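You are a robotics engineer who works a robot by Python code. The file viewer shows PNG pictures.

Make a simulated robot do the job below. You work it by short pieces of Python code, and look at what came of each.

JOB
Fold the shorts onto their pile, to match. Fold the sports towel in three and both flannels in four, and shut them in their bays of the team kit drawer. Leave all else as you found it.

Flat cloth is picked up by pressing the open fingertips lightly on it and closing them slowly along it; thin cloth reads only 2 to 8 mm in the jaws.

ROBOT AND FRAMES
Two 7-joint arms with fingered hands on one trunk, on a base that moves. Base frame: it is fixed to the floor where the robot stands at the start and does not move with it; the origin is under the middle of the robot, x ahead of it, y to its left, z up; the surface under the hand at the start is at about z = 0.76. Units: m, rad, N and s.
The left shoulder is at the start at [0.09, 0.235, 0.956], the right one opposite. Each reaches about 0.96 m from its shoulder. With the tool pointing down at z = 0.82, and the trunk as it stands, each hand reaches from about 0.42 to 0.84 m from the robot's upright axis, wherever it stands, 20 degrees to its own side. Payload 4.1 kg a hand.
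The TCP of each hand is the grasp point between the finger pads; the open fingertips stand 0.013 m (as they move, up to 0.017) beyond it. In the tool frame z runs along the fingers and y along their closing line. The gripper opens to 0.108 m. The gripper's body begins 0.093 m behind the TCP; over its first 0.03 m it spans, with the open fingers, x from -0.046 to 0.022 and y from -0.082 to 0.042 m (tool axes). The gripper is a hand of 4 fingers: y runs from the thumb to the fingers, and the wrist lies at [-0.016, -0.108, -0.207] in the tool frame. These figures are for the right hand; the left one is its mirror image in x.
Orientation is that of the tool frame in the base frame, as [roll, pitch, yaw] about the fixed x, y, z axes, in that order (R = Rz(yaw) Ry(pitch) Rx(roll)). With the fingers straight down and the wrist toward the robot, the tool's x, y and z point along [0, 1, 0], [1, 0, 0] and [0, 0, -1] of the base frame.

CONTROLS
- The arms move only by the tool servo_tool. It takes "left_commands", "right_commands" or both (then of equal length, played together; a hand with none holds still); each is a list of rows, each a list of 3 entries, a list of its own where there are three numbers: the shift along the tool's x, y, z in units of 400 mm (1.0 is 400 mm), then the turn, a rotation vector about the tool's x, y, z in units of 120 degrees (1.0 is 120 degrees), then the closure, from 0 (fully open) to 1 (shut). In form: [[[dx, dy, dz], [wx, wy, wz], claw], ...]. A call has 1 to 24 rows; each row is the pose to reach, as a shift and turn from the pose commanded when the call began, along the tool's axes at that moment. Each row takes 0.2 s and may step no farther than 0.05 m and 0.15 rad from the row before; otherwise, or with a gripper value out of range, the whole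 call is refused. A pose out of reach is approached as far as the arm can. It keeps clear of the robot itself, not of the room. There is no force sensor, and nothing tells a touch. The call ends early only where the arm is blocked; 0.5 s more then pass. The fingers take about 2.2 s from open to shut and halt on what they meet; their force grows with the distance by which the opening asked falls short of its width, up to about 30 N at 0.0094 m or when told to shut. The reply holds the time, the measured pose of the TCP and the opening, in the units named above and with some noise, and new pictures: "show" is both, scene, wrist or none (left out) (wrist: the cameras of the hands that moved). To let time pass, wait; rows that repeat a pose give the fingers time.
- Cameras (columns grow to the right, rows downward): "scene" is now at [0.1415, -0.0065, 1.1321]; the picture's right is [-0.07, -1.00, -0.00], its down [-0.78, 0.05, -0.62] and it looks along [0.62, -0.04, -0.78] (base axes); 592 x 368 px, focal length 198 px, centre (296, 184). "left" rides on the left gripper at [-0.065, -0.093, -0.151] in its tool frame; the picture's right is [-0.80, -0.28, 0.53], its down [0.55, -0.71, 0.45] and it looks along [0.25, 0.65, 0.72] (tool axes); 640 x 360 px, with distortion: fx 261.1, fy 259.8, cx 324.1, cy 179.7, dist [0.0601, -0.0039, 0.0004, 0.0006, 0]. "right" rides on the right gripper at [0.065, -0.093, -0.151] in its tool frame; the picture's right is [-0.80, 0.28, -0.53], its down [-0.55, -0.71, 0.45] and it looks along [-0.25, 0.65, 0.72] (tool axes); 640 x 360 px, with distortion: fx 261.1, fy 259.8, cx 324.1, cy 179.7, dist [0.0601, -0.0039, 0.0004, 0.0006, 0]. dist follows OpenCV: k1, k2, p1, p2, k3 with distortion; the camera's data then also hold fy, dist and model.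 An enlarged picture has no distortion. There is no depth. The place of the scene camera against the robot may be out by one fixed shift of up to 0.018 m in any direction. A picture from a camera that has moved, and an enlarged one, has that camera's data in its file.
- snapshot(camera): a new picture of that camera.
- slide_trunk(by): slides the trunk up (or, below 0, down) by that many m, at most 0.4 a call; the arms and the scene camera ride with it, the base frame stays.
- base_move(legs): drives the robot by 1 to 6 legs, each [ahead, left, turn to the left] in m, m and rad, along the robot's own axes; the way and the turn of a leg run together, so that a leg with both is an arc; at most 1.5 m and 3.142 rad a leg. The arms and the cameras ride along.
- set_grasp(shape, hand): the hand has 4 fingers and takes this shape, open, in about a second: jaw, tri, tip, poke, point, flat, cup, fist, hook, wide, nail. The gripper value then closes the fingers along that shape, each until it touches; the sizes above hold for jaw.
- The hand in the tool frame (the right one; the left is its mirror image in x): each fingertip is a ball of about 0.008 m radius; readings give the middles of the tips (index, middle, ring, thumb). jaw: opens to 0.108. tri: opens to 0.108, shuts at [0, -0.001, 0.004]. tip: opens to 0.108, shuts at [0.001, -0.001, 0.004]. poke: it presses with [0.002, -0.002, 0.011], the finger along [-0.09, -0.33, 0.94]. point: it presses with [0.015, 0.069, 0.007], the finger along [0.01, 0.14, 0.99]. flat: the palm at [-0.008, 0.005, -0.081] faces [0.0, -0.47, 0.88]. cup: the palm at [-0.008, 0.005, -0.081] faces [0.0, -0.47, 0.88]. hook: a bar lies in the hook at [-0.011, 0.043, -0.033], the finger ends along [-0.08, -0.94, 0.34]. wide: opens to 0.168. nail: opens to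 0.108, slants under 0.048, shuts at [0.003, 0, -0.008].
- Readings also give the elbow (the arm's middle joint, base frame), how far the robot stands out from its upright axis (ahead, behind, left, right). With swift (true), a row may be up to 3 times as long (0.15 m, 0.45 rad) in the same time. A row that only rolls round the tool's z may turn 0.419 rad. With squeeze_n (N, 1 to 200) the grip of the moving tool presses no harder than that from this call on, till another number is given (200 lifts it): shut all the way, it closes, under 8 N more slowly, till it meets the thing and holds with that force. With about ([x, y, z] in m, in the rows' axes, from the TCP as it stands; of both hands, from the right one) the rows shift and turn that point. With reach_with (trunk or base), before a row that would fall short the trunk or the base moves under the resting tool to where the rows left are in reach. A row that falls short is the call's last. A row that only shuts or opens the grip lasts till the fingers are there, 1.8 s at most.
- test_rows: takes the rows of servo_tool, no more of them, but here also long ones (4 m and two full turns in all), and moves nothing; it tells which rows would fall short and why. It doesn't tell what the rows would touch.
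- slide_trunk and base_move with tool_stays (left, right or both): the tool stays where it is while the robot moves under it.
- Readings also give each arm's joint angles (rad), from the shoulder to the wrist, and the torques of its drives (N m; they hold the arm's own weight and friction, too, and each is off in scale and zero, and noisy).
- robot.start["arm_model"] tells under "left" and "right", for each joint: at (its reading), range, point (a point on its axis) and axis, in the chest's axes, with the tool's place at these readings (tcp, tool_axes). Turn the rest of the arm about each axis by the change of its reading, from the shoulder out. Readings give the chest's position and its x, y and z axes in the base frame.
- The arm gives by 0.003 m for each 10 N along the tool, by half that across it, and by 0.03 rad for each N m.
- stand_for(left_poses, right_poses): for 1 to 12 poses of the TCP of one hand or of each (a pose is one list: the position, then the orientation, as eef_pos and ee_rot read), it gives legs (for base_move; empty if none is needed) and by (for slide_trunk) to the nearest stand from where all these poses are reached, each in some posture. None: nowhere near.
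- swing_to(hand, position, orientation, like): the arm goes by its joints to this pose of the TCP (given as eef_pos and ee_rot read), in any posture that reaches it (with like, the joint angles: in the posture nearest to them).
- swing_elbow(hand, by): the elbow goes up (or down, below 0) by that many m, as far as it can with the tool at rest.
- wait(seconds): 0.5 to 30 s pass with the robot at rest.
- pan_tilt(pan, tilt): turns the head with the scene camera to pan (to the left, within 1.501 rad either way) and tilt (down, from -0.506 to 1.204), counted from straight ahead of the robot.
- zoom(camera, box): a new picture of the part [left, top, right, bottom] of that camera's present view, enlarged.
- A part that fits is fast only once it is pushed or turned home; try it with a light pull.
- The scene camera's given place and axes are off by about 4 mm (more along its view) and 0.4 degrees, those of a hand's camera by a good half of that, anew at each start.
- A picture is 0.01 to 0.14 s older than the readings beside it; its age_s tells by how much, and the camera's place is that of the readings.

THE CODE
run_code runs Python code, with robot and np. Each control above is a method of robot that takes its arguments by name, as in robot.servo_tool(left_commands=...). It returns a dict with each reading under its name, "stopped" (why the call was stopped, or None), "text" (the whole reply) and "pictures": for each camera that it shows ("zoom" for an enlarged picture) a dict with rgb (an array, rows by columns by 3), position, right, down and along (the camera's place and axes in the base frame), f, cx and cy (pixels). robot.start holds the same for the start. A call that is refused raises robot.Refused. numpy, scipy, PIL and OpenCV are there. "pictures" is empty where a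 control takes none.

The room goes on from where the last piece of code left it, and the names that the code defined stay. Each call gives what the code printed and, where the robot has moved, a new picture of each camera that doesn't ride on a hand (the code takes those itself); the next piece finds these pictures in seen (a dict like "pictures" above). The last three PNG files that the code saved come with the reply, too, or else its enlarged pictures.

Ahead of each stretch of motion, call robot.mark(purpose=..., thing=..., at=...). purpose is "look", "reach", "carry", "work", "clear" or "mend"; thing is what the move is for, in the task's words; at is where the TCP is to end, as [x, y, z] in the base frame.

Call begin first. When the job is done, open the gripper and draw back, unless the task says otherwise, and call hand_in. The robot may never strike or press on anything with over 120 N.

Request:
begin()

```text
The code runs in /workdir/runs/start0.
t: 0.0
left_eef_pos: [0.633, 0.228, 0.8725]
left_ee_rot: [-3.14, 0.0, 1.572]
left_gripper_width: 0.1076
left_shape: jaw
left_fingertips: [[-0.0086, 0.0611, 0.0038], [0.0104, 0.061, 0.0039], [0.0279, 0.0615, -0.0005], [0.0071, -0.0605, 0.0014]]
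left_joint angles: [1.189, 1.138, -0.798, 2.161, 1.105, -1.6, 1.187]
left_joint torques: [18.07, 8.38, 9.54, -0.79, -1.3, 0.53, 0.02]
left_elbow: [0.3529, 0.5176, 0.9587]
right_eef_pos: [0.5121, -0.3307, 0.7896]
right_ee_rot: [-3.14, 0.0, 1.571]
right_gripper_width: 0.1078
right_shape: jaw
right_fingertips: [[0.0089, 0.0609, 0.0035], [-0.0103, 0.0616, 0.004], [-0.0282, 0.0617, 0.0], [-0.0069, -0.061, 0.0017]]
right_joint angles: [0.559, 1.388, -0.199, 2.154, -1.946, 1.454, -2.367]
right_joint torques: [14.55, 14.66, 8.6, 0.85, 0.36, -0.6, 0.21]
right_elbow: [0.2055, -0.6028, 0.9122]
trunk travel left (down, up): [-0.45, 0.49]
robot x, y, heading: [0.0042, 0.0009, -0.002]
stands out: [0.716, 0.289, 0.591, 0.68]
chest position: [0.0052, -0.0011, 0.9431]
chest axes: [[1.0, 0.0, -0.0036], [0.0, 1.0, 0.0005], [0.0036, -0.0005, 1.0]]
head pan, tilt: [-0.068, 0.897]
at 0 s; pictures: scene
```

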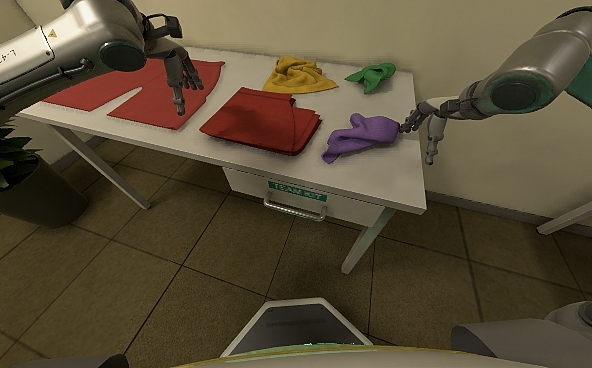

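```python
import json
from PIL import Image
print({k:(v if k not in('pictures',) else list(v.keys())) for k,v in robot.start.items()})
p=robot.start['pictures']['scene']
print({k:v for k,v in p.items() if k!='rgb'})
for b in ([0,20,240,170],[180,40,420,190],[200,150,400,270]):
    r=robot.zoom(camera='scene',box=b)
    print(r['text'])
```

```text
{'stopped': None, 'text': 't: 0.0\nleft_eef_pos: [0.633, 0.228, 0.8725]\nleft_ee_rot: [-3.14, 0.0, 1.572]\nleft_gripper_width: 0.1076\nleft_shape: jaw\nleft_fingertips: [[-0.0086, 0.0611, 0.0038], [0.0104, 0.061, 0.0039], [0.0279, 0.0615, -0.0005], [0.0071, -0.0605, 0.0014]]\nleft_joint angles: [1.189, 1.138, -0.798, 2.161, 1.105, -1.6, 1.187]\nleft_joint torques: [18.07, 8.38, 9.54, -0.79, -1.3, 0.53, 0.02]\nleft_elbow: [0.3529, 0.5176, 0.9587]\nright_eef_pos: [0.5121, -0.3307, 0.7896]\nright_ee_rot: [-3.14, 0.0, 1.571]\nright_gripper_width: 0.1078\nright_shape: jaw\nright_fingertips: [[0.0089, 0.0609, 0.0035], [-0.0103, 0.0616, 0.004], [-0.0282, 0.0617, 0.0], [-0.0069, -0.061, 0.0017]]\nright_joint angles: [0.559, 1.388, -0.199, 2.154, -1.946, 1.454, -2.367]\nright_joint torques: [14.55, 14.66, 8.6, 0.85, 0.36, -0.6, 0.21]\nright_elbow: [0.2055, -0.6028, 0.9122]\ntrunk travel left (down, up): [-0.45, 0.49]\nrobot x, y, heading: [0.0042, 0.0009, -0.002]\nstands out: [0.716, 0.289, 0.591, 0.68]\nchest position: [0.0052, -0.0011, 0.9431]\nchest axes: [[1.0, 0.0, -0.0036], [0.0, 1.0, 0.0005], [0.0036, -0.0005, 1.0]]\nhead pan, tilt: [-0.068, 0.897]', 't': 0.0, 'left_eef_pos': [0.633, 0.228, 0.8725], 'left_ee_rot': [-3.14, 0.0, 1.572], 'left_gripper_width': 0.1076, 'left_shape': 'jaw', 'left_fingertips': [[-0.0086, 0.0611, 0.0038], [0.0104, 0.061, 0.0039], [0.0279, 0.0615, -0.0005], [0.0071, -0.0605, 0.0014]], 'left_joint angles':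 [1.189, 1.138, -0.798, 2.161, 1.105, -1.6, 1.187], 'left_joint torques': [18.07, 8.38, 9.54, -0.79, -1.3, 0.53, 0.02], 'left_elbow': [0.3529, 0.5176, 0.9587], 'right_eef_pos': [0.5121, -0.3307, 0.7896], 'right_ee_rot': [-3.14, 0.0, 1.571], 'right_gripper_width': 0.1078, 'right_shape': 'jaw', 'right_fingertips': [[0.0089, 0.0609, 0.0035], [-0.0103, 0.0616, 0.004], [-0.0282, 0.0617, 0.0], [-0.0069, -0.061, 0.0017]], 'right_joint angles': [0.559, 1.388, -0.199, 2.154, -1.946, 1.454, -2.367], 'right_joint torques': [14.55, 14.66, 8.6, 0.85, 0.36, -0.6, 0.21], 'right_elbow': [0.2055, -0.6028, 0.9122], 'trunk travel left (down, up)': [-0.45, 0.49], 'robot x, y, heading': [0.0042, 0.0009, -0.002], 'stands out': [0.716, 0.289, 0.591, 0.68], 'chest position': [0.0052, -0.0011, 0.9431], 'chest axes': [[1.0, 0.0, -0.0036], [0.0, 1.0, 0.0005], [0.0036, -0.0005, 1.0]], 'head pan, tilt': [-0.068, 0.897], 'pictures': ['scene', 'right', 'left'], 'arm_model': {'left': {'at': [1.18787, 1.13743, -0.79692, 2.16107, 1.1041, -1.60082, 1.18613], 'range': [[-1.15192, 2.96706], [-0.40143, 2.56563], [-2.56563, 2.56563], [0.03491, 2.51327], [-2.86234, 2.86234], [-2.00713, 2.00713], [-3.00197, 3.00197]], 'point': [[0.0666, 0.1661, 0.0005], [0.0868, 0.2357, 0.0135], [0.1581, 0.3257, 0.0115], [0.3482, 0.5172, 0.016], [0.4073, 0.4295, 0.0472], [0.5182, 0.246, 0.1403], [0.5515, 0.2459, 0.0966]], 'axis': [[0.0011, -0.9555, -0.295], [0.3705, -0.2737, 0.8876], [-0.6209, -0.7837, 0.0176], [0.2178, -0.194, -0.9565], [-0.2799, 0.9264, -0.2517], [-0.737, -0.3754, -0.5621], [-0.6066, 0.0003, 0.795]], 'slides': [False, False, False, False, False, False, False], 'tcp': [0.6276, 0.2297, -0.066], 'tool_axes': [[0.0, 1.0, -0.0004], [1.0, 0.0, 0.006], [0.006, -0.0004, -1.0]]}, 'right': {'at': [0.55781, 1.38736, -0.19932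, 2.15391, -1.94639, 1.45403, -2.36736], 'range': [[-1.15192, 2.96706], [-0.40143, 2.56563], [-2.56563, 2.56563], [0.03491, 2.51327], [-2.86234, 2.86234], [-2.00713, 2.00713], [-3.00197, 3.00197]], 'point': [[0.0666, -0.1652, 0.0006], [0.0781, -0.2378, 0.0039], [0.1064, -0.3483, -0.0092], [0.2016, -0.6001, -0.0293], [0.2912, -0.5486, 0.0092], [0.3975, -0.346, 0.0573], [0.4308, -0.346, 0.0136]], 'axis': [[-0.0011, -0.9552, 0.296], [-0.8466, -0.1567, -0.5087], [0.2465, -0.9625, -0.1137], [-0.2949, -0.1862, 0.9372], [0.6349, 0.6948, 0.3378], [-0.5562, 0.7146, -0.4244], [0.6066, -0.0001, -0.795]], 'slides': [False, False, False, False, False, False, False], 'tcp': [0.5069, -0.3299, -0.149], 'tool_axes': [[-0.0004, 1.0, -0.0004], [1.0, 0.0004, 0.0059], [0.0059, -0.0004, -1.0]]}}}
{'position': array([ 0.1415, -0.0065,  1.1321]), 'right': array([-6.760e-02, -9.977e-01, -3.000e-04]), 'down': array([-0.7824,  0.0532, -0.6206]), 'along': array([ 0.6191, -0.0417, -0.7842]), 'f': 197.7, 'cx': 296.0, 'cy': 184.0, 'age_s': 0.09}
2.45 times; it has an f, cx and cy of its own
2.45 times; it has an f, cx and cy of its own
2.96 times; it has an f, cx and cy of its own
at 0 s; pictures: 002_zoom.png, 003_zoom.png, 004_zoom.png
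```

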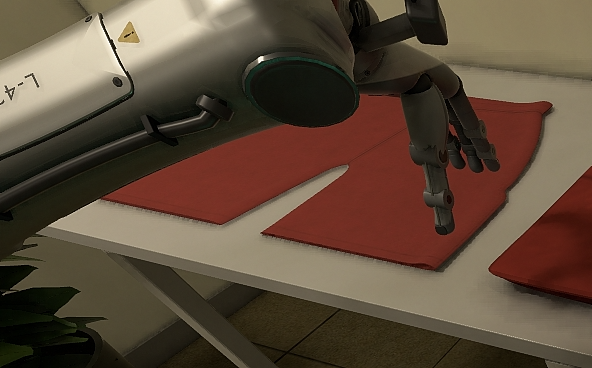

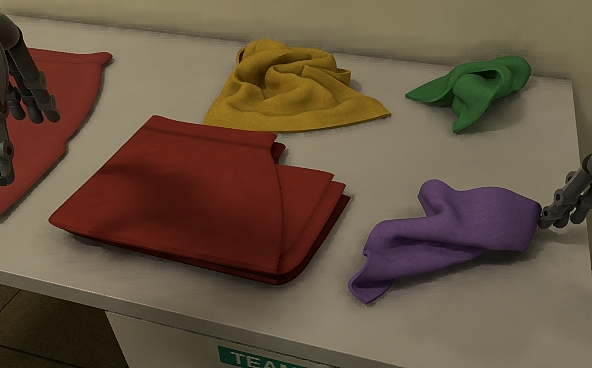

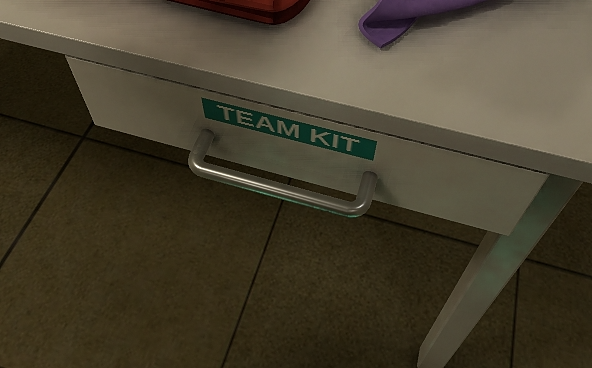

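```python
def save(name,rgb,s=1):
    im=Image.fromarray(np.asarray(rgb).astype(np.uint8))
    if s!=1: im=im.resize((int(im.width*s),int(im.height*s)),Image.LANCZOS)
    im.save(name)
for c in ('left','right'):
    p=robot.start['pictures'][c]
    print(c,{k:v for k,v in p.items() if k!='rgb'})
    save(c+'.png',p['rgb'],2)
save('scene.png',robot.start['pictures']['scene']['rgb'],2.5)
```

```text
left {'position': array([0.5413, 0.1642, 1.0248]), 'right': array([-0.2838, -0.7982, -0.5314]), 'down': array([-0.7069,  0.5486, -0.4465]), 'along': array([ 0.6479,  0.249 , -0.7199]), 'f': 261.1, 'cx': 324.1, 'cy': 179.7, 'fy': 259.8, 'dist': array([ 0.0601, -0.0039,  0.0004,  0.0006,  0.    ]), 'model': 'radial', 'age_s': 0.093}
right {'position': array([ 0.4191, -0.2655,  0.9402]), 'right': array([ 0.2838, -0.7975,  0.5324]), 'down': array([-0.7049, -0.5499, -0.448 ]), 'along': array([ 0.65  , -0.2482, -0.7182]), 'f': 261.1, 'cx': 324.1, 'cy': 179.7, 'fy': 259.8, 'dist': array([ 0.0601, -0.0039,  0.0004,  0.0006,  0.    ]), 'model': 'radial', 'age_s': 0.089}
at 0 s; pictures: left.png, right.png, scene.png
```

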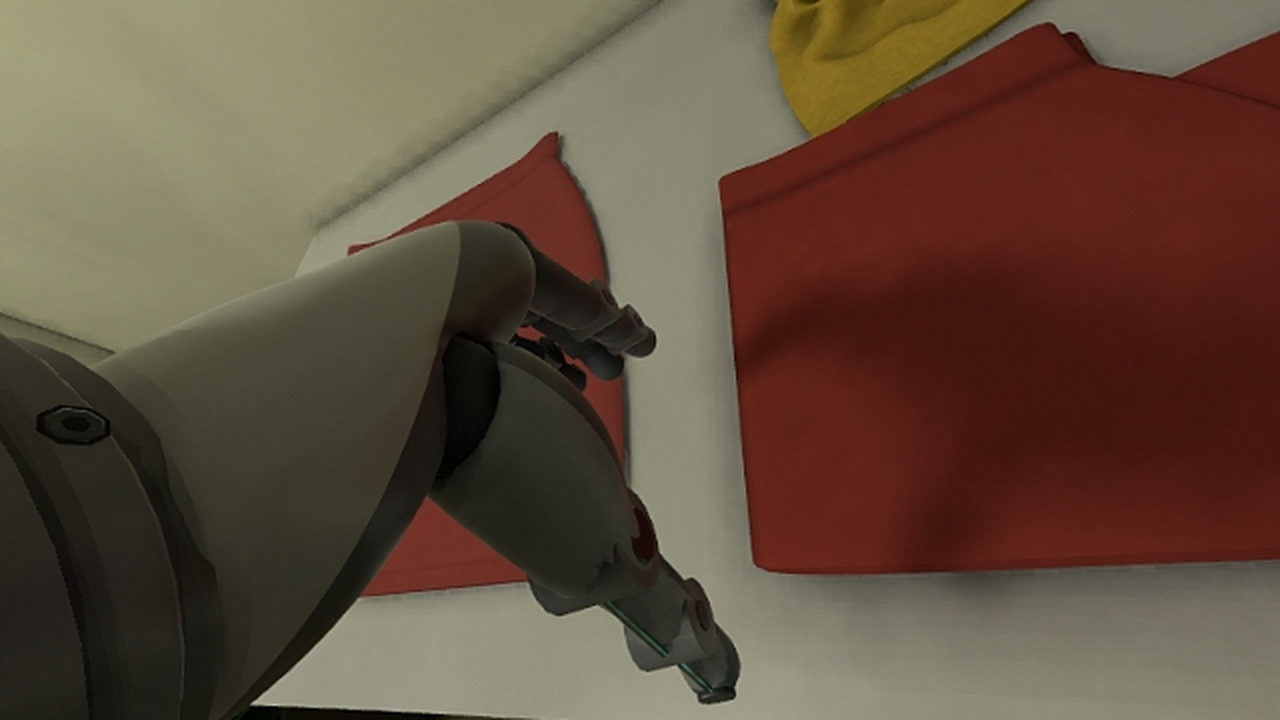

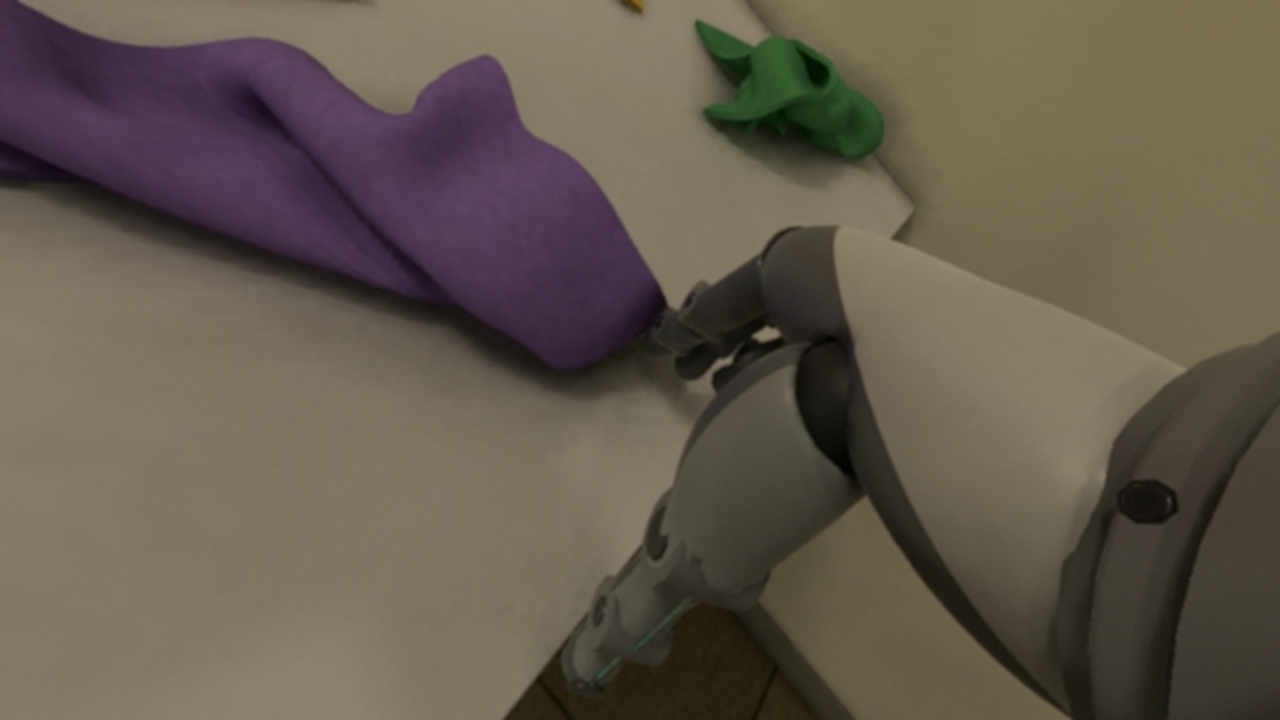

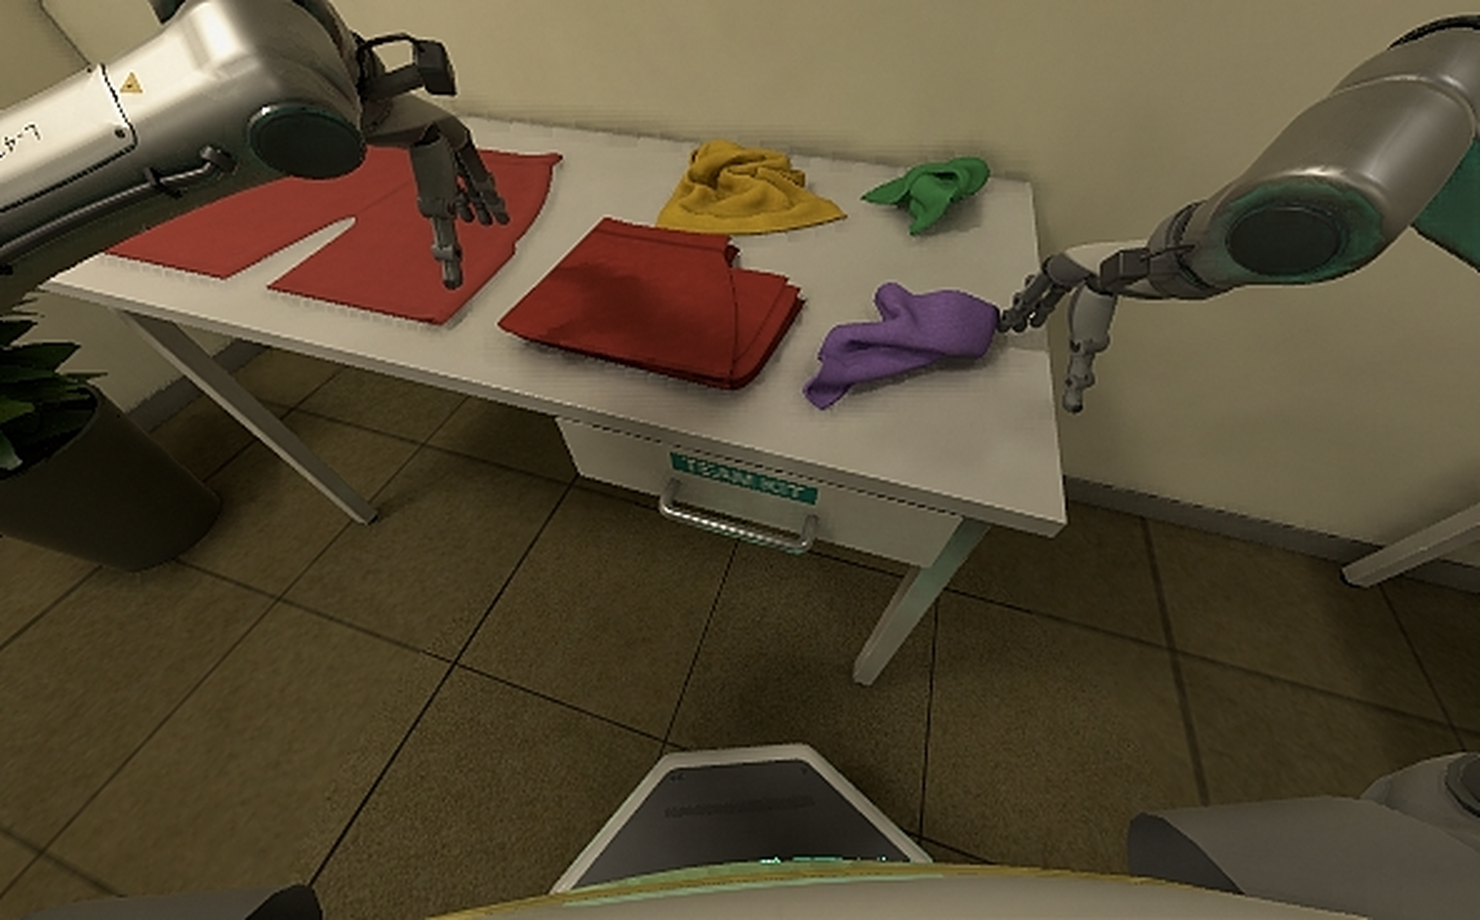

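```python
import cv2
from scipy.spatial.transform import Rotation as Rot
ZT=0.76
def ray(p,u,v):
    if 'dist' in p and p['dist'] is not None:
        K=np.array([[p['f'],0,p['cx']],[0,p.get('fy',p['f']),p['cy']],[0,0,1]])
        xy=cv2.undistortPoints(np.array([[[u,v]]],float),K,np.array(p['dist'],float))[0,0]
    else:
        xy=((u-p['cx'])/p['f'],(v-p['cy'])/p.get('fy',p['f']))
    return np.array(p['along'])+xy[0]*np.array(p['right'])+xy[1]*np.array(p['down'])
def bp(p,u,v,z=None):
    z=ZT if z is None else z
    d=ray(p,u,v); o=np.array(p['position'])
    return o+d*(z-o[2])/d[2]
def proj(p,P):
    P=np.asarray(P,float); d=P-np.array(p['position'])
    zc=d@np.array(p['along']); x=d@np.array(p['right'])/zc; y=d@np.array(p['down'])/zc
    if 'dist' in p and p['dist'] is not None:
        k1,k2,p1,p2,k3=p['dist']; r2=x*x+y*y
        s=1+k1*r2+k2*r2**2+k3*r2**3
        x,y=x*s+2*p1*x*y+p2*(r2+2*x*x), y*s+p1*(r2+2*y*y)+2*p2*x*y
        bad=r2>5
    else: bad=np.zeros_like(zc,bool)
    u=p['f']*x+p['cx']; v=p.get('fy',p['f'])*y+p['cy']
    bad=bad|(zc<=0.01)
    return np.stack([np.where(bad,-1e4,u),np.where(bad,-1e4,v)],-1)
def tri(obs):
    A=np.zeros((3,3));b=np.zeros(3)
    for p,u,v in obs:
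        d=ray(p,u,v);d/=np.linalg.norm(d);M=np.eye(3)-np.outer(d,d);A+=M;b+=M@np.array(p['position'])
    X=np.linalg.solve(A,b)
    return X,[np.round(proj(p,X)-[u,v],1) for p,u,v in obs]
S0=robot.start['pictures']['scene'];L0=robot.start['pictures']['left'];R0=robot.start['pictures']['right']
for n,(u,v) in dict(fr=(1067,521),br=(1031,181),fl=(45,283),bm=(460,116),fm=(560,405)).items():
    print(n,bp(S0,u/2.5-0.3,v/2.5-0.3))
print(tri([(S0,1031/2.5-.3,181/2.5-.3),(R0,914/2,208/2)]))
print('pile fl',tri([(S0,499/2.5-.3,325/2.5-.3),(L0,757/2,568/2)]))
print('pile bl',tri([(S0,606/2.5-.3,218/2.5-.3),(L0,721/2,179/2)]))
print('shorts br',tri([(S0,563/2.5-.3,156/2.5-.3),(L0,557/2,132/2)]))
print('green tip',tri([(S0,863/2.5-.3,197/2.5-.3),(R0,696/2,21/2)]))
print('yellow tip',tri([(S0,847/2.5-.3,216/2.5-.3),(R0,642/2,12/2)]))
```

```text
fr [ 0.34878297 -0.30666661  0.76      ]
br [ 1.01974656 -0.57156433  0.76      ]
fl [0.80237285 0.88535027 0.76      ]
bm [1.41653461 0.51053078 0.76      ]
fm [0.52297213 0.15876891 0.76      ]
(array([ 1.01882544, -0.56586582,  0.75230252]), [array([-2.,  2.]), array([ 4.9, -1. ])])
pile fl (array([0.61113607, 0.22971795, 0.79960643]), [array([-0.9,  0.1]), array([ 1.8, -1.8])])
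pile bl (array([0.86157322, 0.14165305, 0.78971893]), [array([-0.9,  1.3]), array([ 0.5, -4.3])])
shorts br (array([1.14033294, 0.24978557, 0.77049177]), [array([-0.6,  1.4]), array([-0.4, -3.1])])
green tip (array([ 0.94061379, -0.25344857,  0.76904015]), [array([-0.7,  2.1]), array([ 3.7, -3.4])])
yellow tip (array([ 0.88329849, -0.21698561,  0.76709989]), [array([-0.6,  2.2]), array([ 3.7, -4.1])])
at 0 s; pictures: none, as the robot has not moved
```

```python
TH=np.radians(-20.9); O=np.array([0.349,-0.307])
ex=np.array([np.cos(TH),np.sin(TH)]); ey=np.array([-np.sin(TH),np.cos(TH)])
def T2B(d,a,z=None):
    xy=O+d*ex+a*ey
    return np.array([xy[0],xy[1],ZT if z is None else z])
def B2T(P):
    q=np.array(P[:2])-O
    return np.array([q@ex,q@ey]+list(P[2:3]))
def ortho(p,d0=-0.1,d1=0.8,a0=-0.1,a1=1.5,res=0.001,z=None,grid=0.1,name=None,gain=1.3):
    z=ZT if z is None else z
    ds=np.arange(d1,d0,-res); As=np.arange(a1,a0,-res)
    D,A=np.meshgrid(ds,As,indexing='ij')
    P=np.stack([O[0]+D*ex[0]+A*ey[0],O[1]+D*ex[1]+A*ey[1],np.full_like(D,z)],-1)
    uv=proj(p,P).astype(np.float32)
    im=cv2.remap(np.asarray(p['rgb']).astype(np.uint8),uv[...,0],uv[...,1],cv2.INTER_CUBIC)
    im=np.clip(im*float(gain),0,255).astype(np.uint8)
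    if grid:
        ov=im.copy()
        for d in np.arange(np.ceil(d0/grid)*grid,d1,grid):
            r=int(round((d1-d)/res)); cv2.line(ov,(0,r),(im.shape[1],r),(0,255,255),1)
        for a in np.arange(np.ceil(a0/grid)*grid,a1,grid):
            c=int(round((a1-a)/res)); cv2.line(ov,(c,0),(c,im.shape[0]),(0,255,255),1)
        im=cv2.addWeighted(im,0.75,ov,0.25,0)
        for d in np.arange(np.ceil(d0/grid)*grid,d1,grid):
            r=int(round((d1-d)/res)); cv2.putText(im,'%.2f'%d,(2,r-2),0,0.45,(0,255,255),1)
        for a in np.arange(np.ceil(a0/grid)*grid,a1,grid):
            c=int(round((a1-a)/res)); cv2.putText(im,'%.2f'%a,(c+2,12),0,0.45,(0,255,255),1)
    if name: save(name,im)
    return im
def zm(box,cam='scene'):
    return robot.zoom(camera=cam,box=[int(x) for x in box])['pictures']['zoom']
Z1=zm([0,20,240,170]);Z2=zm([190,40,440,220])
ortho(Z1,a0=0.5,a1=1.5,name='o1.png');ortho(Z2,a0=-0.1,a1=0.8,name='o2.png')
Z3=zm([190,70,330,170]);save('z3.png',Z3['rgb'],2)
print(Z1['rgb'].shape,Z2['rgb'].shape)
```

```text
(368, 592, 3) (368, 592, 3)
at 0 s; pictures: o1.png, o2.png, z3.png
```

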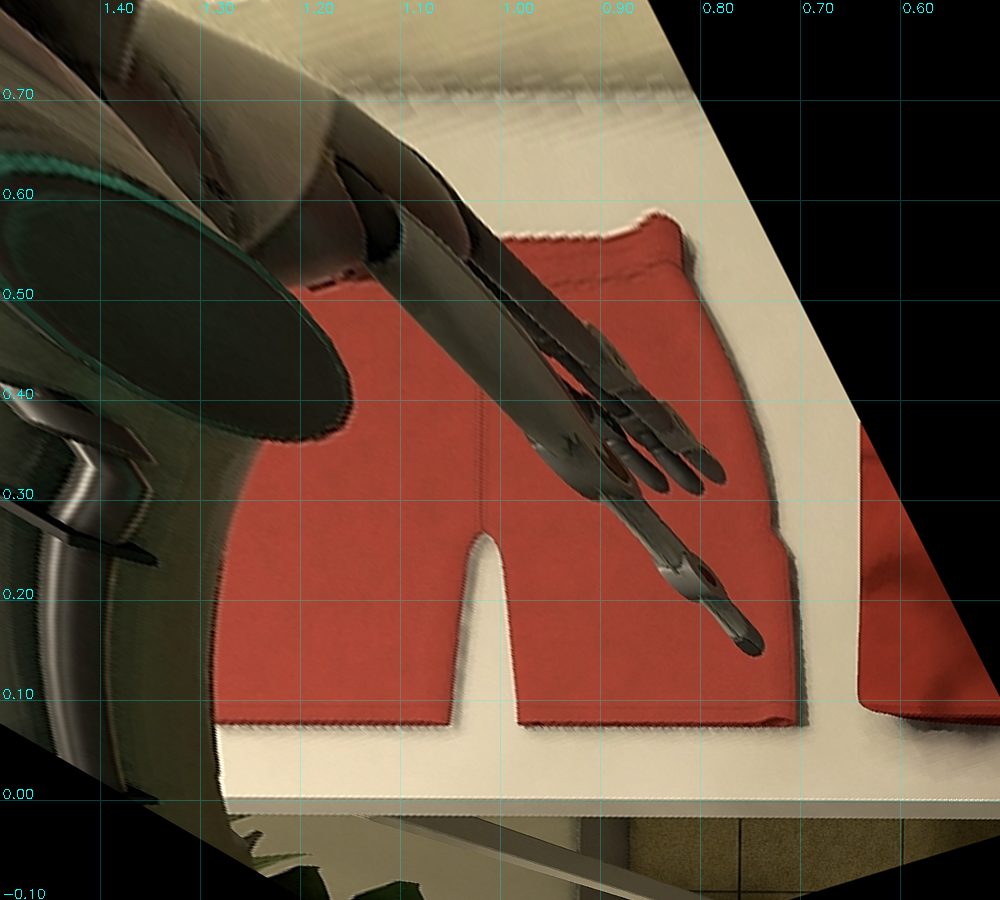

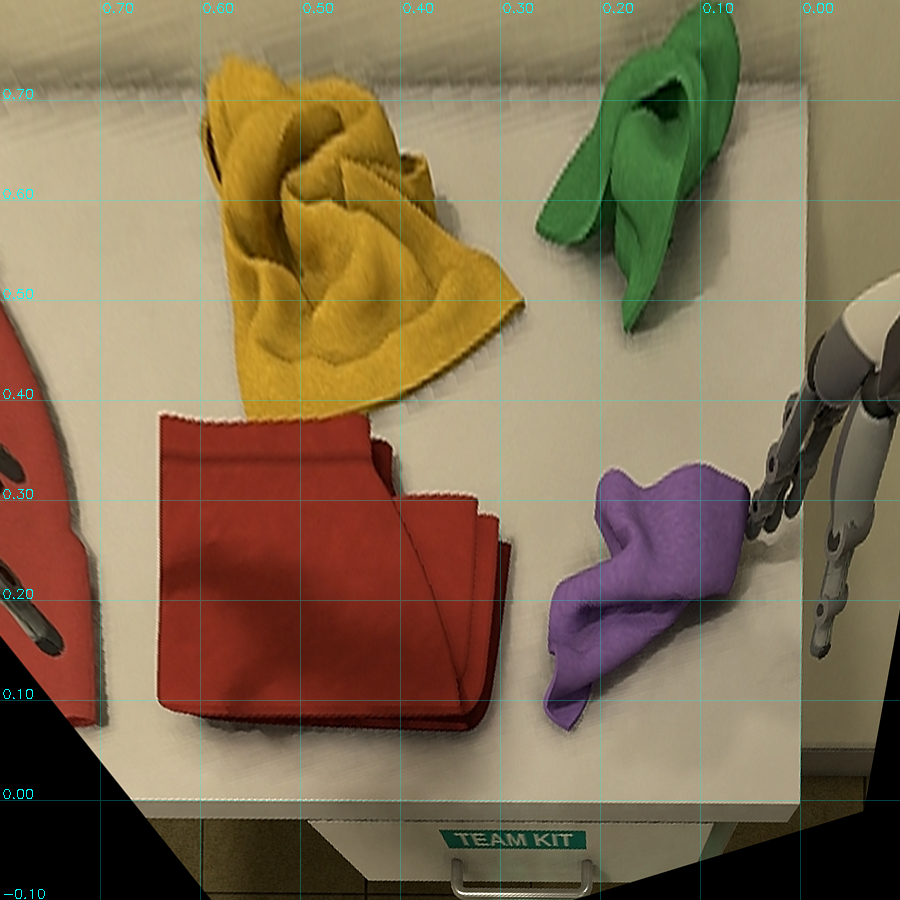

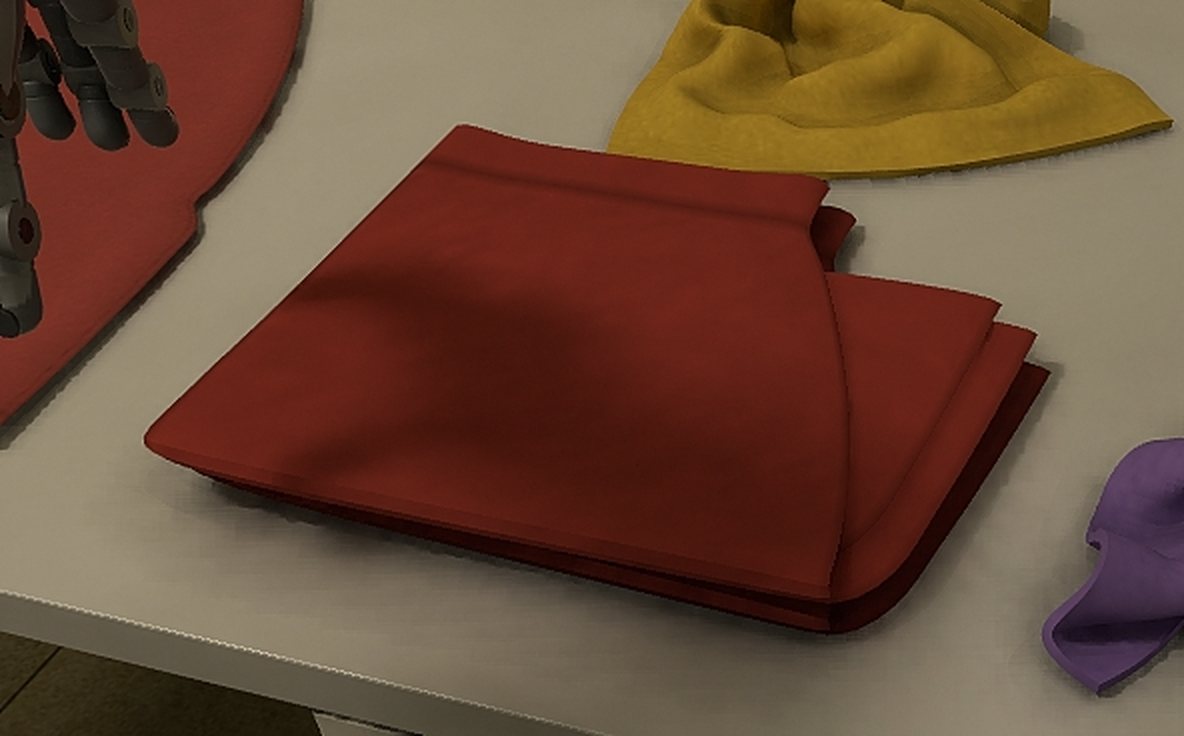

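```python
import time
print('plant base',[np.round(B2T(bp(S0,u/2.5,v/2.5,0)),3) for u,v in [(140,570),(218,510),(60,540)]])
print('legs',[np.round(B2T(bp(S0,u/2.5,v/2.5,0)),3) for u,v in [(370,522),(862,684),(1350,585)]])
for z in (0.1,0.2,0.3,0.4): print('base front',z,bp(S0,740/2.5,745/2.5,z))
AM=robot.start['arm_model']
def fk(hand,q):
    m=AM[hand];R=np.eye(3);t=np.zeros(3);pts=[];axs=[]
    for i in range(7):
        a=np.array(m['axis'][i]);a=a/np.linalg.norm(a);p=np.array(m['point'][i])
        pts.append(R@p+t);axs.append(R@a)
        Ri=Rot.from_rotvec(a*(q[i]-m['at'][i])).as_matrix()
        t=R@(p-Ri@p)+t;R=R@Ri
    return R@np.array(m['tcp'])+t, R@np.array(m['tool_axes']).T, np.array(pts),np.array(axs)
def ik(hand,P,Rm,q0,it=150,mar=0.06):
    m=AM[hand];rg=np.array(m['range']);q=np.array(q0,float);mid=rg.mean(1)
    for k in range(it):
        p,R,pts,axs=fk(hand,q)
        e=np.r_[P-p,0.3*Rot.from_matrix(Rm@R.T).as_rotvec()]
        if np.linalg.norm(e)<3e-4: break
        J=np.vstack([np.cross(axs,p-pts).T,0.3*axs.T])
        w=np.ones(7)
        for _ in range(3):
            Jw=J*w
            dq=w*(Jw.T@np.linalg.solve(Jw@Jw.T+1e-4*np.eye(6),e))
            hit=((q<=rg[:,0]+mar+1e-6)&(dq<0))|((q>=rg[:,1]-mar-1e-6)&(dq>0))
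            if not hit.any():break
            w[hit]=0
        dq*=min(1,0.25/max(1e-9,np.abs(dq).max()))
        q=np.clip(q+dq,rg[:,0]+mar,rg[:,1]-mar)
    return q,np.linalg.norm(e)
for h in ('left','right'):
    print(fk(h,AM[h]['at'])[:2])
zl=zm([330,0,640,300],'left');save('zl.png',zl['rgb'],2)
zl2=robot.snapshot(camera='left')['pictures']['left']
ortho(zl2,d0=0,d1=0.45,a0=0.2,a1=0.75,res=0.0005,z=0.795,grid=0.05,name='o1.png',gain=1.8)
ortho(Z3,d0=0,d1=0.45,a0=0.2,a1=0.75,res=0.0005,z=0.795,grid=0.05,name='o2.png',gain=1.8)
```

```text
plant base [array([-0.214,  1.793,  0.   ]), array([-0.023,  1.769,  0.   ]), array([-0.213,  2.076,  0.   ])]
legs [array([0.067, 1.348, 0.   ]), array([0.045, 0.039, 0.   ]), array([ 0.619, -1.063,  0.   ])]
base front 0.1 [ 0.29327407 -0.0164619   0.1       ]
base front 0.2 [ 0.27856871 -0.01549669  0.2       ]
base front 0.3 [ 0.26386334 -0.01453149  0.3       ]
base front 0.4 [ 0.24915798 -0.01356628  0.4       ]
(array([ 0.6276,  0.2297, -0.066 ]), array([[ 0.e+00,  1.e+00,  6.e-03],
       [ 1.e+00,  0.e+00, -4.e-04],
       [-4.e-04,  6.e-03, -1.e+00]]))
(array([ 0.5069, -0.3299, -0.149 ]), array([[-4.0e-04,  1.0e+00,  5.9e-03],
       [ 1.0e+00,  4.0e-04, -4.0e-04],
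       [-4.0e-04,  5.9e-03, -1.0e+00]]))
at 0 s; pictures: zl.png, o1.png, o2.png
```

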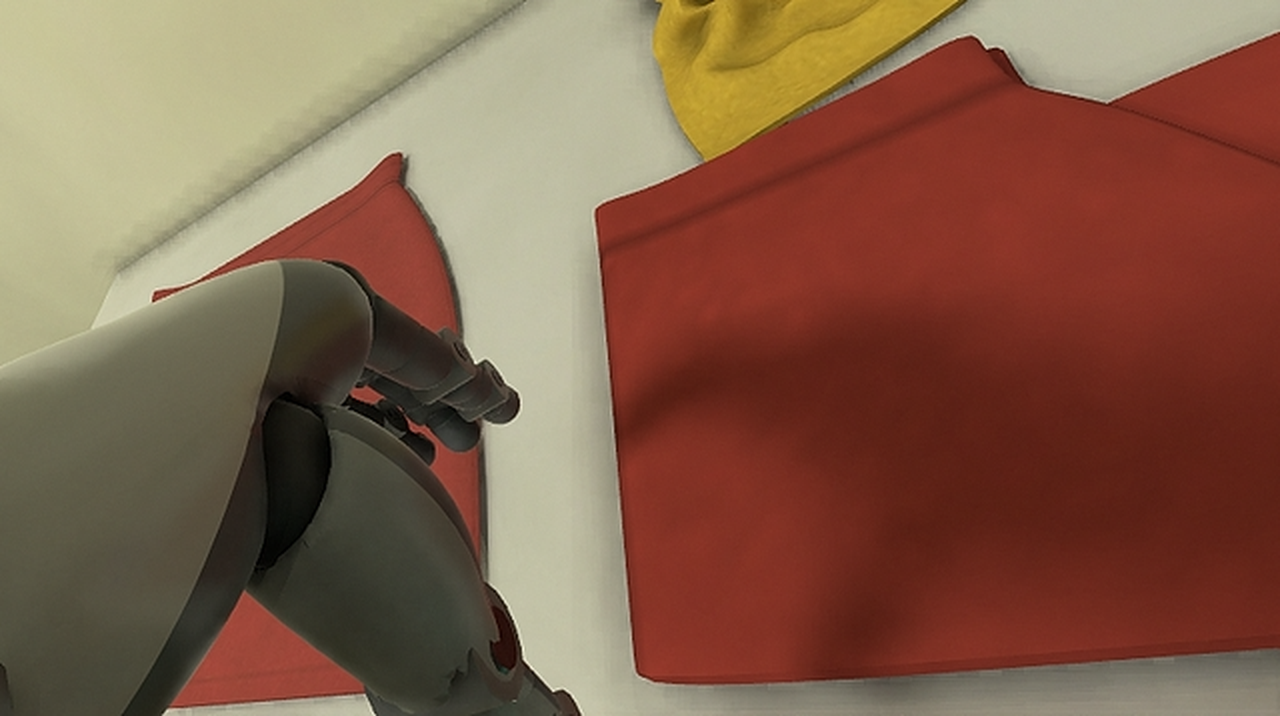

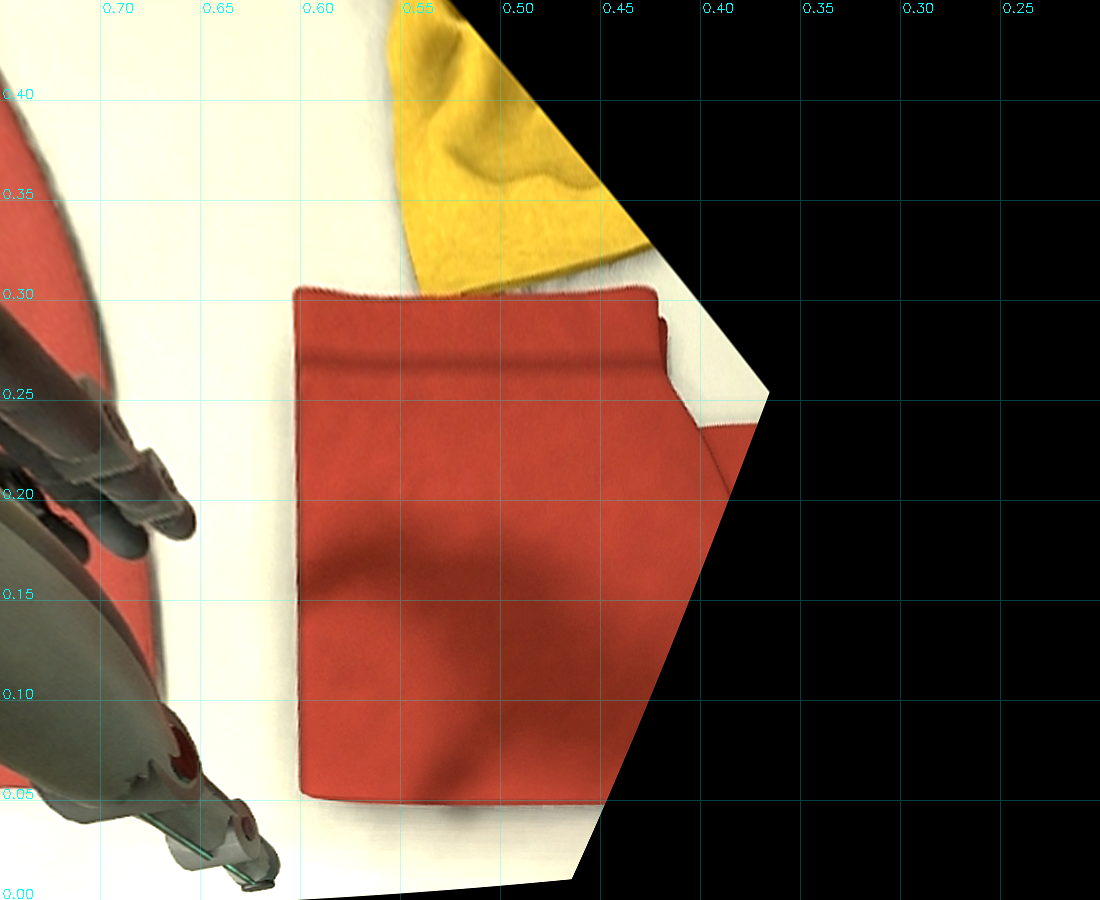

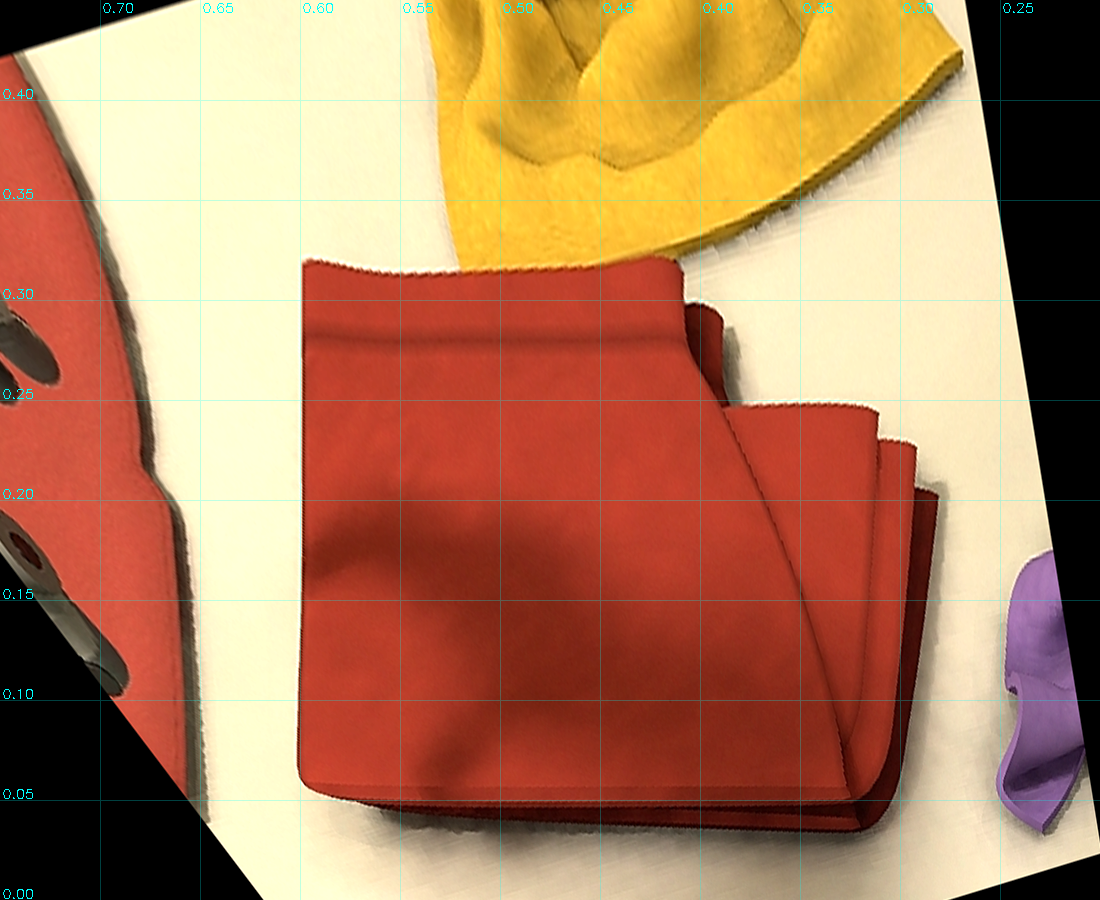

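```python
print(robot.snapshot(camera='scene').keys())
RD=np.array([[0,1,0],[1,0,0],[0,0,-1.]]).T
def Rz(a): return Rot.from_euler('z',a).as_matrix()
def Rtab(yaw=0,pitch=0,roll=0):
    # orientation in table axes (deg): yaw left, pitch = fingers toward tool y, roll about tool y
    return Rz(np.radians(yaw))@RD@Rot.from_euler('x',-np.radians(pitch)).as_matrix()@Rot.from_euler('y',np.radians(roll)).as_matrix()
def chain(hand,stand,h,poses,q0=None):
    d,a,psi=stand;Rb=Rz(np.radians(psi));c=np.array([d,a,0.9431+h])
    q=np.array(AM[hand]['at']) if q0 is None else q0;out=[]
    for P,R in poses:
        q,e=ik(hand,Rb.T@(np.array(P)-c),Rb.T@R,q)
        pts=fk(hand,q)[2]
        out.append((e,q.copy(),pts@Rb.T+c))
    return out
def foldposes(d,r,ac,yaws,pitches,n=7):
    o=[]
    for t in np.linspace(0,1,n):
        x=r*(1-2*t);o.append(([d,ac+x,0.772+0.85*(r-abs(x))],Rtab(np.interp(t,[0,1],yaws),np.interp(t,[0,1],pitches))))
    return o
for ds in (-0.22,-0.27):
  for h in (0,0.1,0.2,0.3):
    for name,hand,poses in [('L hem y-90','left',foldposes(0.11,0.30,1.017,(-90,-90),(0,0))),('L hem y-45','left',foldposes(0.11,0.30,1.017,(-45,-45),(0,0))),
        ('R hem y90','right',foldposes(0.11,0.30,1.017,(90,90),(0,0))),
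        ('R waist y90','right',foldposes(0.535,0.18,1.017,(90,90),(0,0))),('R waist y60','right',foldposes(0.535,0.18,1.017,(60,60),(0,0))),('R waist y30','right',foldposes(0.535,0.18,1.017,(30,30),(0,0))),
        ('L waist y-90','left',foldposes(0.535,0.18,1.017,(-90,-90),(0,0))),('L waist y-60','left',foldposes(0.535,0.18,1.017,(-60,-60),(0,0)))]:
        print(ds,h,name,[ [round(x[0]*1000) for x in chain(hand,(ds,a,0),h,poses)] for a in (0.9,1.02,1.14)])
```

```text
dict_keys(['stopped', 'text', 'taken', 'pictures'])
-0.22 0 L hem y-90 [[0, 0, 6, 0, 21, 12, 0], [2, 12, 0, 38, 154, 282, 342], [73, 62, 10, 0, 0, 0, 0]]
-0.22 0 L hem y-45 [[14, 52, 48, 0, 61, 190, 266], [79, 92, 48, 37, 177, 303, 364], [140, 118, 49, 0, 0, 0, 0]]
-0.22 0 R hem y90 [[30, 0, 0, 0, 0, 19, 88], [0, 0, 0, 0, 2, 62, 152], [0, 0, 0, 0, 51, 131, 231]]
-0.22 0 R waist y90 [[287, 342, 293, 330, 216, 0, 0], [374, 370, 327, 269, 0, 9, 16], [0, 0, 0, 10, 20, 21, 17]]
-0.22 0 R waist y60 [[129, 138, 115, 121, 160, 169, 145], [141, 114, 101, 168, 151, 167, 140], [156, 133, 160, 143, 180, 166, 39]]
-0.22 0 R waist y30 [[24, 3, 0, 0, 0, 0, 0], [0, 0, 0, 0, 0, 16, 31], [0, 0, 0, 28, 48, 63, 73]]
-0.22 0 L waist y-90 [[0, 0, 0, 0, 0, 0, 0], [0, 0, 0, 0, 0, 1, 22], [0, 0, 0, 15, 28, 49, 80]]
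-0.22 0 L waist y-60 [[0, 0, 0, 0, 0, 0, 0], [0, 0, 0, 0, 0, 0, 0], [0, 0, 0, 0, 0, 4, 42]]
-0.22 0.1 L hem y-90 [[0, 1, 13, 0, 49, 163, 283], [0, 24, 22, 54, 196, 262, 383], [65, 76, 41, 0, 0, 0, 0]]
-0.22 0.1 L hem y-45 [[11, 70, 92, 57, 120, 200, 287], [0, 31, 48, 88, 176, 278, 389], [124, 133, 83, 3, 0, 0, 0]]
-0.22 0.1 R hem y90 [[22, 0, 0, 0, 2, 0, 10], [0, 0, 0, 0, 29, 109, 201], [0, 0, 17, 11, 77, 171, 275]]
-0.22 0.1 R waist y90 [[189, 256, 356, 381, 0, 0, 0], [306, 7, 0, 0, 0, 3, 7], [0, 0, 0, 9, 16, 19, 11]]
-0.22 0.1 R waist y60 [[115, 131, 145, 125, 158, 167, 104], [137, 151, 142, 109, 152, 120, 171], [95, 135, 163, 179, 161, 142, 14]]
-0.22 0.1 R waist y30 [[28, 0, 0, 0, 0, 0, 0], [0, 0, 0, 0, 0, 5, 32], [0, 0, 0, 16, 35, 56, 75]]
-0.22 0.1 L waist y-90 [[0, 0, 0, 0, 0, 0, 0], [0, 0, 0, 0, 0, 0, 28], [0, 0, 0, 1, 22, 50, 89]]
-0.22 0.1 L waist y-60 [[0, 0, 0, 0, 0, 0, 0], [0, 0, 0, 0, 0, 0, 0], [0, 0, 0, 0, 0, 2, 45]]
-0.22 0.2 L hem y-90 [[0, 0, 21, 24, 94, 211, 334], [1, 58, 78, 51, 5, 0, 0], [29, 60, 46, 0, 0, 0, 0]]
-0.22 0.2 L hem y-45 [[0, 0, 24, 44, 122, 215, 334], [48, 116, 137, 96, 33, 0, 0], [57, 75, 81, 114, 39, 0, 37]]
-0.22 0.2 R hem y90 [[27, 0, 0, 0, 0, 0, 0], [0, 0, 0, 8, 0, 19, 43], [0, 0, 5, 18, 77, 105, 95]]
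-0.22 0.2 R waist y90 [[293, 325, 294, 242, 0, 0, 0], [44, 18, 0, 0, 0, 0, 2], [13, 0, 0, 3, 7, 8, 54]]
-0.22 0.2 R waist y60 [[119, 129, 139, 128, 138, 170, 151], [118, 140, 156, 167, 183, 206, 0], [158, 166, 163, 149, 125, 0, 0]]
-0.22 0.2 R waist y30 [[43, 8, 0, 0, 0, 0, 0], [0, 0, 0, 0, 0, 4, 35], [0, 0, 0, 5, 32, 47, 79]]
-0.22 0.2 L waist y-90 [[0, 0, 0, 0, 0, 0, 3], [0, 0, 0, 0, 0, 13, 49], [0, 0, 0, 0, 28, 67, 119]]
-0.22 0.2 L waist y-60 [[0, 0, 0, 0, 0, 0, 0], [0, 0, 0, 0, 0, 0, 0], [0, 0, 0, 0, 0, 19, 75]]
-0.22 0.3 L hem y-90 [[0, 0, 50, 78, 38, 0, 0], [0, 19, 58, 53, 0, 0, 0], [0, 13, 21, 0, 0, 0, 29]]
-0.22 0.3 L hem y-45 [[0, 0, 47, 100, 48, 0, 0], [0, 49, 76, 79, 0, 0, 0], [0, 21, 10, 49, 0, 0, 101]]
-0.22 0.3 R hem y90 [[27, 0, 0, 0, 0, 0, 0], [0, 0, 0, 0, 0, 0, 0], [0, 0, 0, 0, 27, 45, 32]]
-0.22 0.3 R waist y90 [[117, 96, 57, 17, 13, 14, 23], [82, 42, 13, 0, 0, 5, 44], [41, 14, 0, 0, 2, 12, 38]]
-0.22 0.3 R waist y60 [[124, 119, 132, 131, 133, 169, 112], [116, 130, 141, 142, 189, 0, 0], [149, 151, 126, 208, 0, 0, 0]]
-0.22 0.3 R waist y30 [[213, 28, 0, 0, 0, 0, 6], [21, 0, 0, 0, 0, 18, 40], [1, 0, 0, 4, 35, 48, 95]]
-0.22 0.3 L waist y-90 [[30, 1, 9, 19, 8, 4, 39], [14, 0, 8, 10, 3, 37, 79], [14, 4, 3, 11, 48, 98, 155]]
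-0.22 0.3 L waist y-60 [[0, 0, 0, 0, 0, 0, 0], [0, 0, 0, 0, 0, 0, 45], [0, 0, 0, 0, 0, 50, 119]]
-0.27 0 L hem y-90 [[0, 0, 0, 0, 0, 0, 0], [0, 16, 0, 0, 0, 0, 0], [35, 25, 0, 0, 0, 0, 0]]
-0.27 0 L hem y-45 [[0, 23, 20, 0, 39, 176, 255], [47, 58, 23, 53, 167, 300, 351], [101, 83, 23, 0, 0, 0, 0]]
-0.27 0 R hem y90 [[68, 41, 37, 33, 28, 54, 114], [33, 26, 29, 15, 39, 95, 174], [5, 36, 24, 37, 85, 160, 250]]
-0.27 0 R waist y90 [[221, 383, 380, 361, 336, 25, 17], [387, 335, 264, 262, 23, 98, 157], [32, 25, 23, 29, 173, 203, 208]]
-0.27 0 R waist y60 [[151, 166, 161, 131, 181, 182, 211], [139, 188, 182, 152, 212, 212, 205], [189, 203, 188, 168, 213, 194, 26]]
-0.27 0 R waist y30 [[58, 37, 27, 28, 22, 23, 32], [19, 13, 22, 34, 42, 50, 69], [8, 21, 32, 58, 69, 92, 105]]
-0.27 0 L waist y-90 [[22, 14, 14, 20, 15, 16, 25], [7, 8, 16, 31, 34, 46, 66], [9, 19, 35, 59, 71, 93, 125]]
-0.27 0 L waist y-60 [[0, 0, 0, 0, 0, 0, 0], [0, 0, 0, 0, 0, 0, 20], [0, 0, 0, 14, 29, 54, 91]]
-0.27 0.1 L hem y-90 [[0, 0, 14, 3, 18, 0, 0], [0, 32, 30, 0, 0, 0, 0], [28, 37, 7, 0, 0, 0, 0]]
-0.27 0.1 L hem y-45 [[0, 40, 58, 31, 79, 183, 285], [57, 98, 90, 36, 8, 0, 0], [85, 93, 52, 0, 0, 0, 0]]
-0.27 0.1 R hem y90 [[55, 35, 23, 31, 59, 0, 12], [11, 3, 35, 26, 63, 128, 98], [0, 23, 48, 48, 109, 191, 288]]
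-0.27 0.1 R waist y90 [[214, 286, 403, 404, 32, 26, 21], [72, 50, 35, 27, 19, 19, 24], [39, 25, 19, 18, 159, 223, 193]]
-0.27 0.1 R waist y60 [[139, 145, 174, 177, 169, 196, 222], [152, 134, 156, 205, 212, 221, 153], [185, 192, 198, 203, 216, 183, 11]]
-0.27 0.1 R waist y30 [[63, 44, 19, 13, 8, 16, 23], [21, 9, 8, 20, 32, 40, 63], [8, 16, 27, 42, 70, 81, 89]]
-0.27 0.1 L waist y-90 [[28, 14, 8, 8, 8, 16, 32], [10, 6, 8, 17, 26, 44, 71], [13, 16, 27, 45, 65, 95, 137]]
-0.27 0.1 L waist y-60 [[0, 0, 0, 0, 0, 0, 0], [0, 0, 0, 0, 0, 0, 23], [0, 0, 0, 0, 20, 54, 102]]
-0.27 0.2 L hem y-90 [[0, 0, 27, 33, 24, 0, 0], [0, 22, 39, 15, 0, 0, 0], [0, 22, 11, 0, 0, 0, 0]]
-0.27 0.2 L hem y-45 [[0, 0, 0, 34, 117, 211, 334], [16, 78, 96, 63, 3, 0, 0], [26, 51, 72, 102, 23, 0, 16]]
-0.27 0.2 R hem y90 [[72, 28, 3, 28, 26, 0, 0], [4, 0, 8, 49, 0, 21, 42], [0, 0, 0, 17, 75, 101, 89]]
-0.27 0.2 R waist y90 [[218, 217, 70, 47, 38, 36, 38], [92, 62, 39, 26, 20, 24, 34], [56, 36, 21, 19, 24, 34, 51]]
-0.27 0.2 R waist y60 [[139, 133, 159, 184, 147, 178, 220], [140, 164, 187, 202, 220, 167, 0], [188, 204, 206, 191, 180, 3, 15]]
-0.27 0.2 R waist y30 [[185, 44, 21, 9, 8, 20, 32], [33, 15, 8, 16, 28, 33, 71], [20, 20, 28, 38, 67, 87, 112]]
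-0.27 0.2 L waist y-90 [[45, 25, 12, 6, 13, 29, 53], [27, 16, 12, 15, 31, 57, 92], [30, 27, 32, 44, 72, 110, 161]]
-0.27 0.2 L waist y-60 [[0, 0, 0, 0, 0, 0, 0], [0, 0, 0, 0, 0, 10, 56], [0, 0, 0, 0, 22, 57, 101]]
-0.27 0.3 L hem y-90 [[0, 0, 14, 39, 2, 0, 0], [0, 0, 20, 16, 0, 0, 0], [0, 0, 0, 0, 0, 0, 31]]
-0.27 0.3 L hem y-45 [[0, 0, 24, 66, 14, 0, 0], [0, 0, 32, 26, 0, 0, 0], [0, 0, 6, 42, 0, 0, 86]]
-0.27 0.3 R hem y90 [[68, 27, 0, 4, 0, 0, 0], [26, 0, 0, 0, 0, 0, 0], [0, 0, 0, 0, 29, 43, 30]]
-0.27 0.3 R waist y90 [[164, 129, 91, 61, 56, 57, 63], [122, 85, 56, 35, 37, 45, 59], [84, 56, 37, 27, 37, 53, 76]]
-0.27 0.3 R waist y60 [[154, 144, 158, 168, 152, 195, 149], [138, 150, 166, 170, 216, 4, 114], [132, 122, 202, 233, 0, 6, 30]]
-0.27 0.3 R waist y30 [[148, 65, 48, 14, 20, 30, 39], [57, 30, 20, 20, 31, 50, 66], [36, 30, 35, 49, 69, 95, 86]]
-0.27 0.3 L waist y-90 [[73, 47, 28, 17, 31, 54, 88], [56, 38, 28, 26, 50, 83, 129], [61, 52, 51, 58, 95, 145, 207]]
-0.27 0.3 L waist y-60 [[27, 0, 0, 0, 0, 0, 43], [7, 3, 12, 14, 0, 44, 105], [13, 0, 0, 9, 56, 117, 189]]
at 0 s; pictures: none, as the robot has not moved
```

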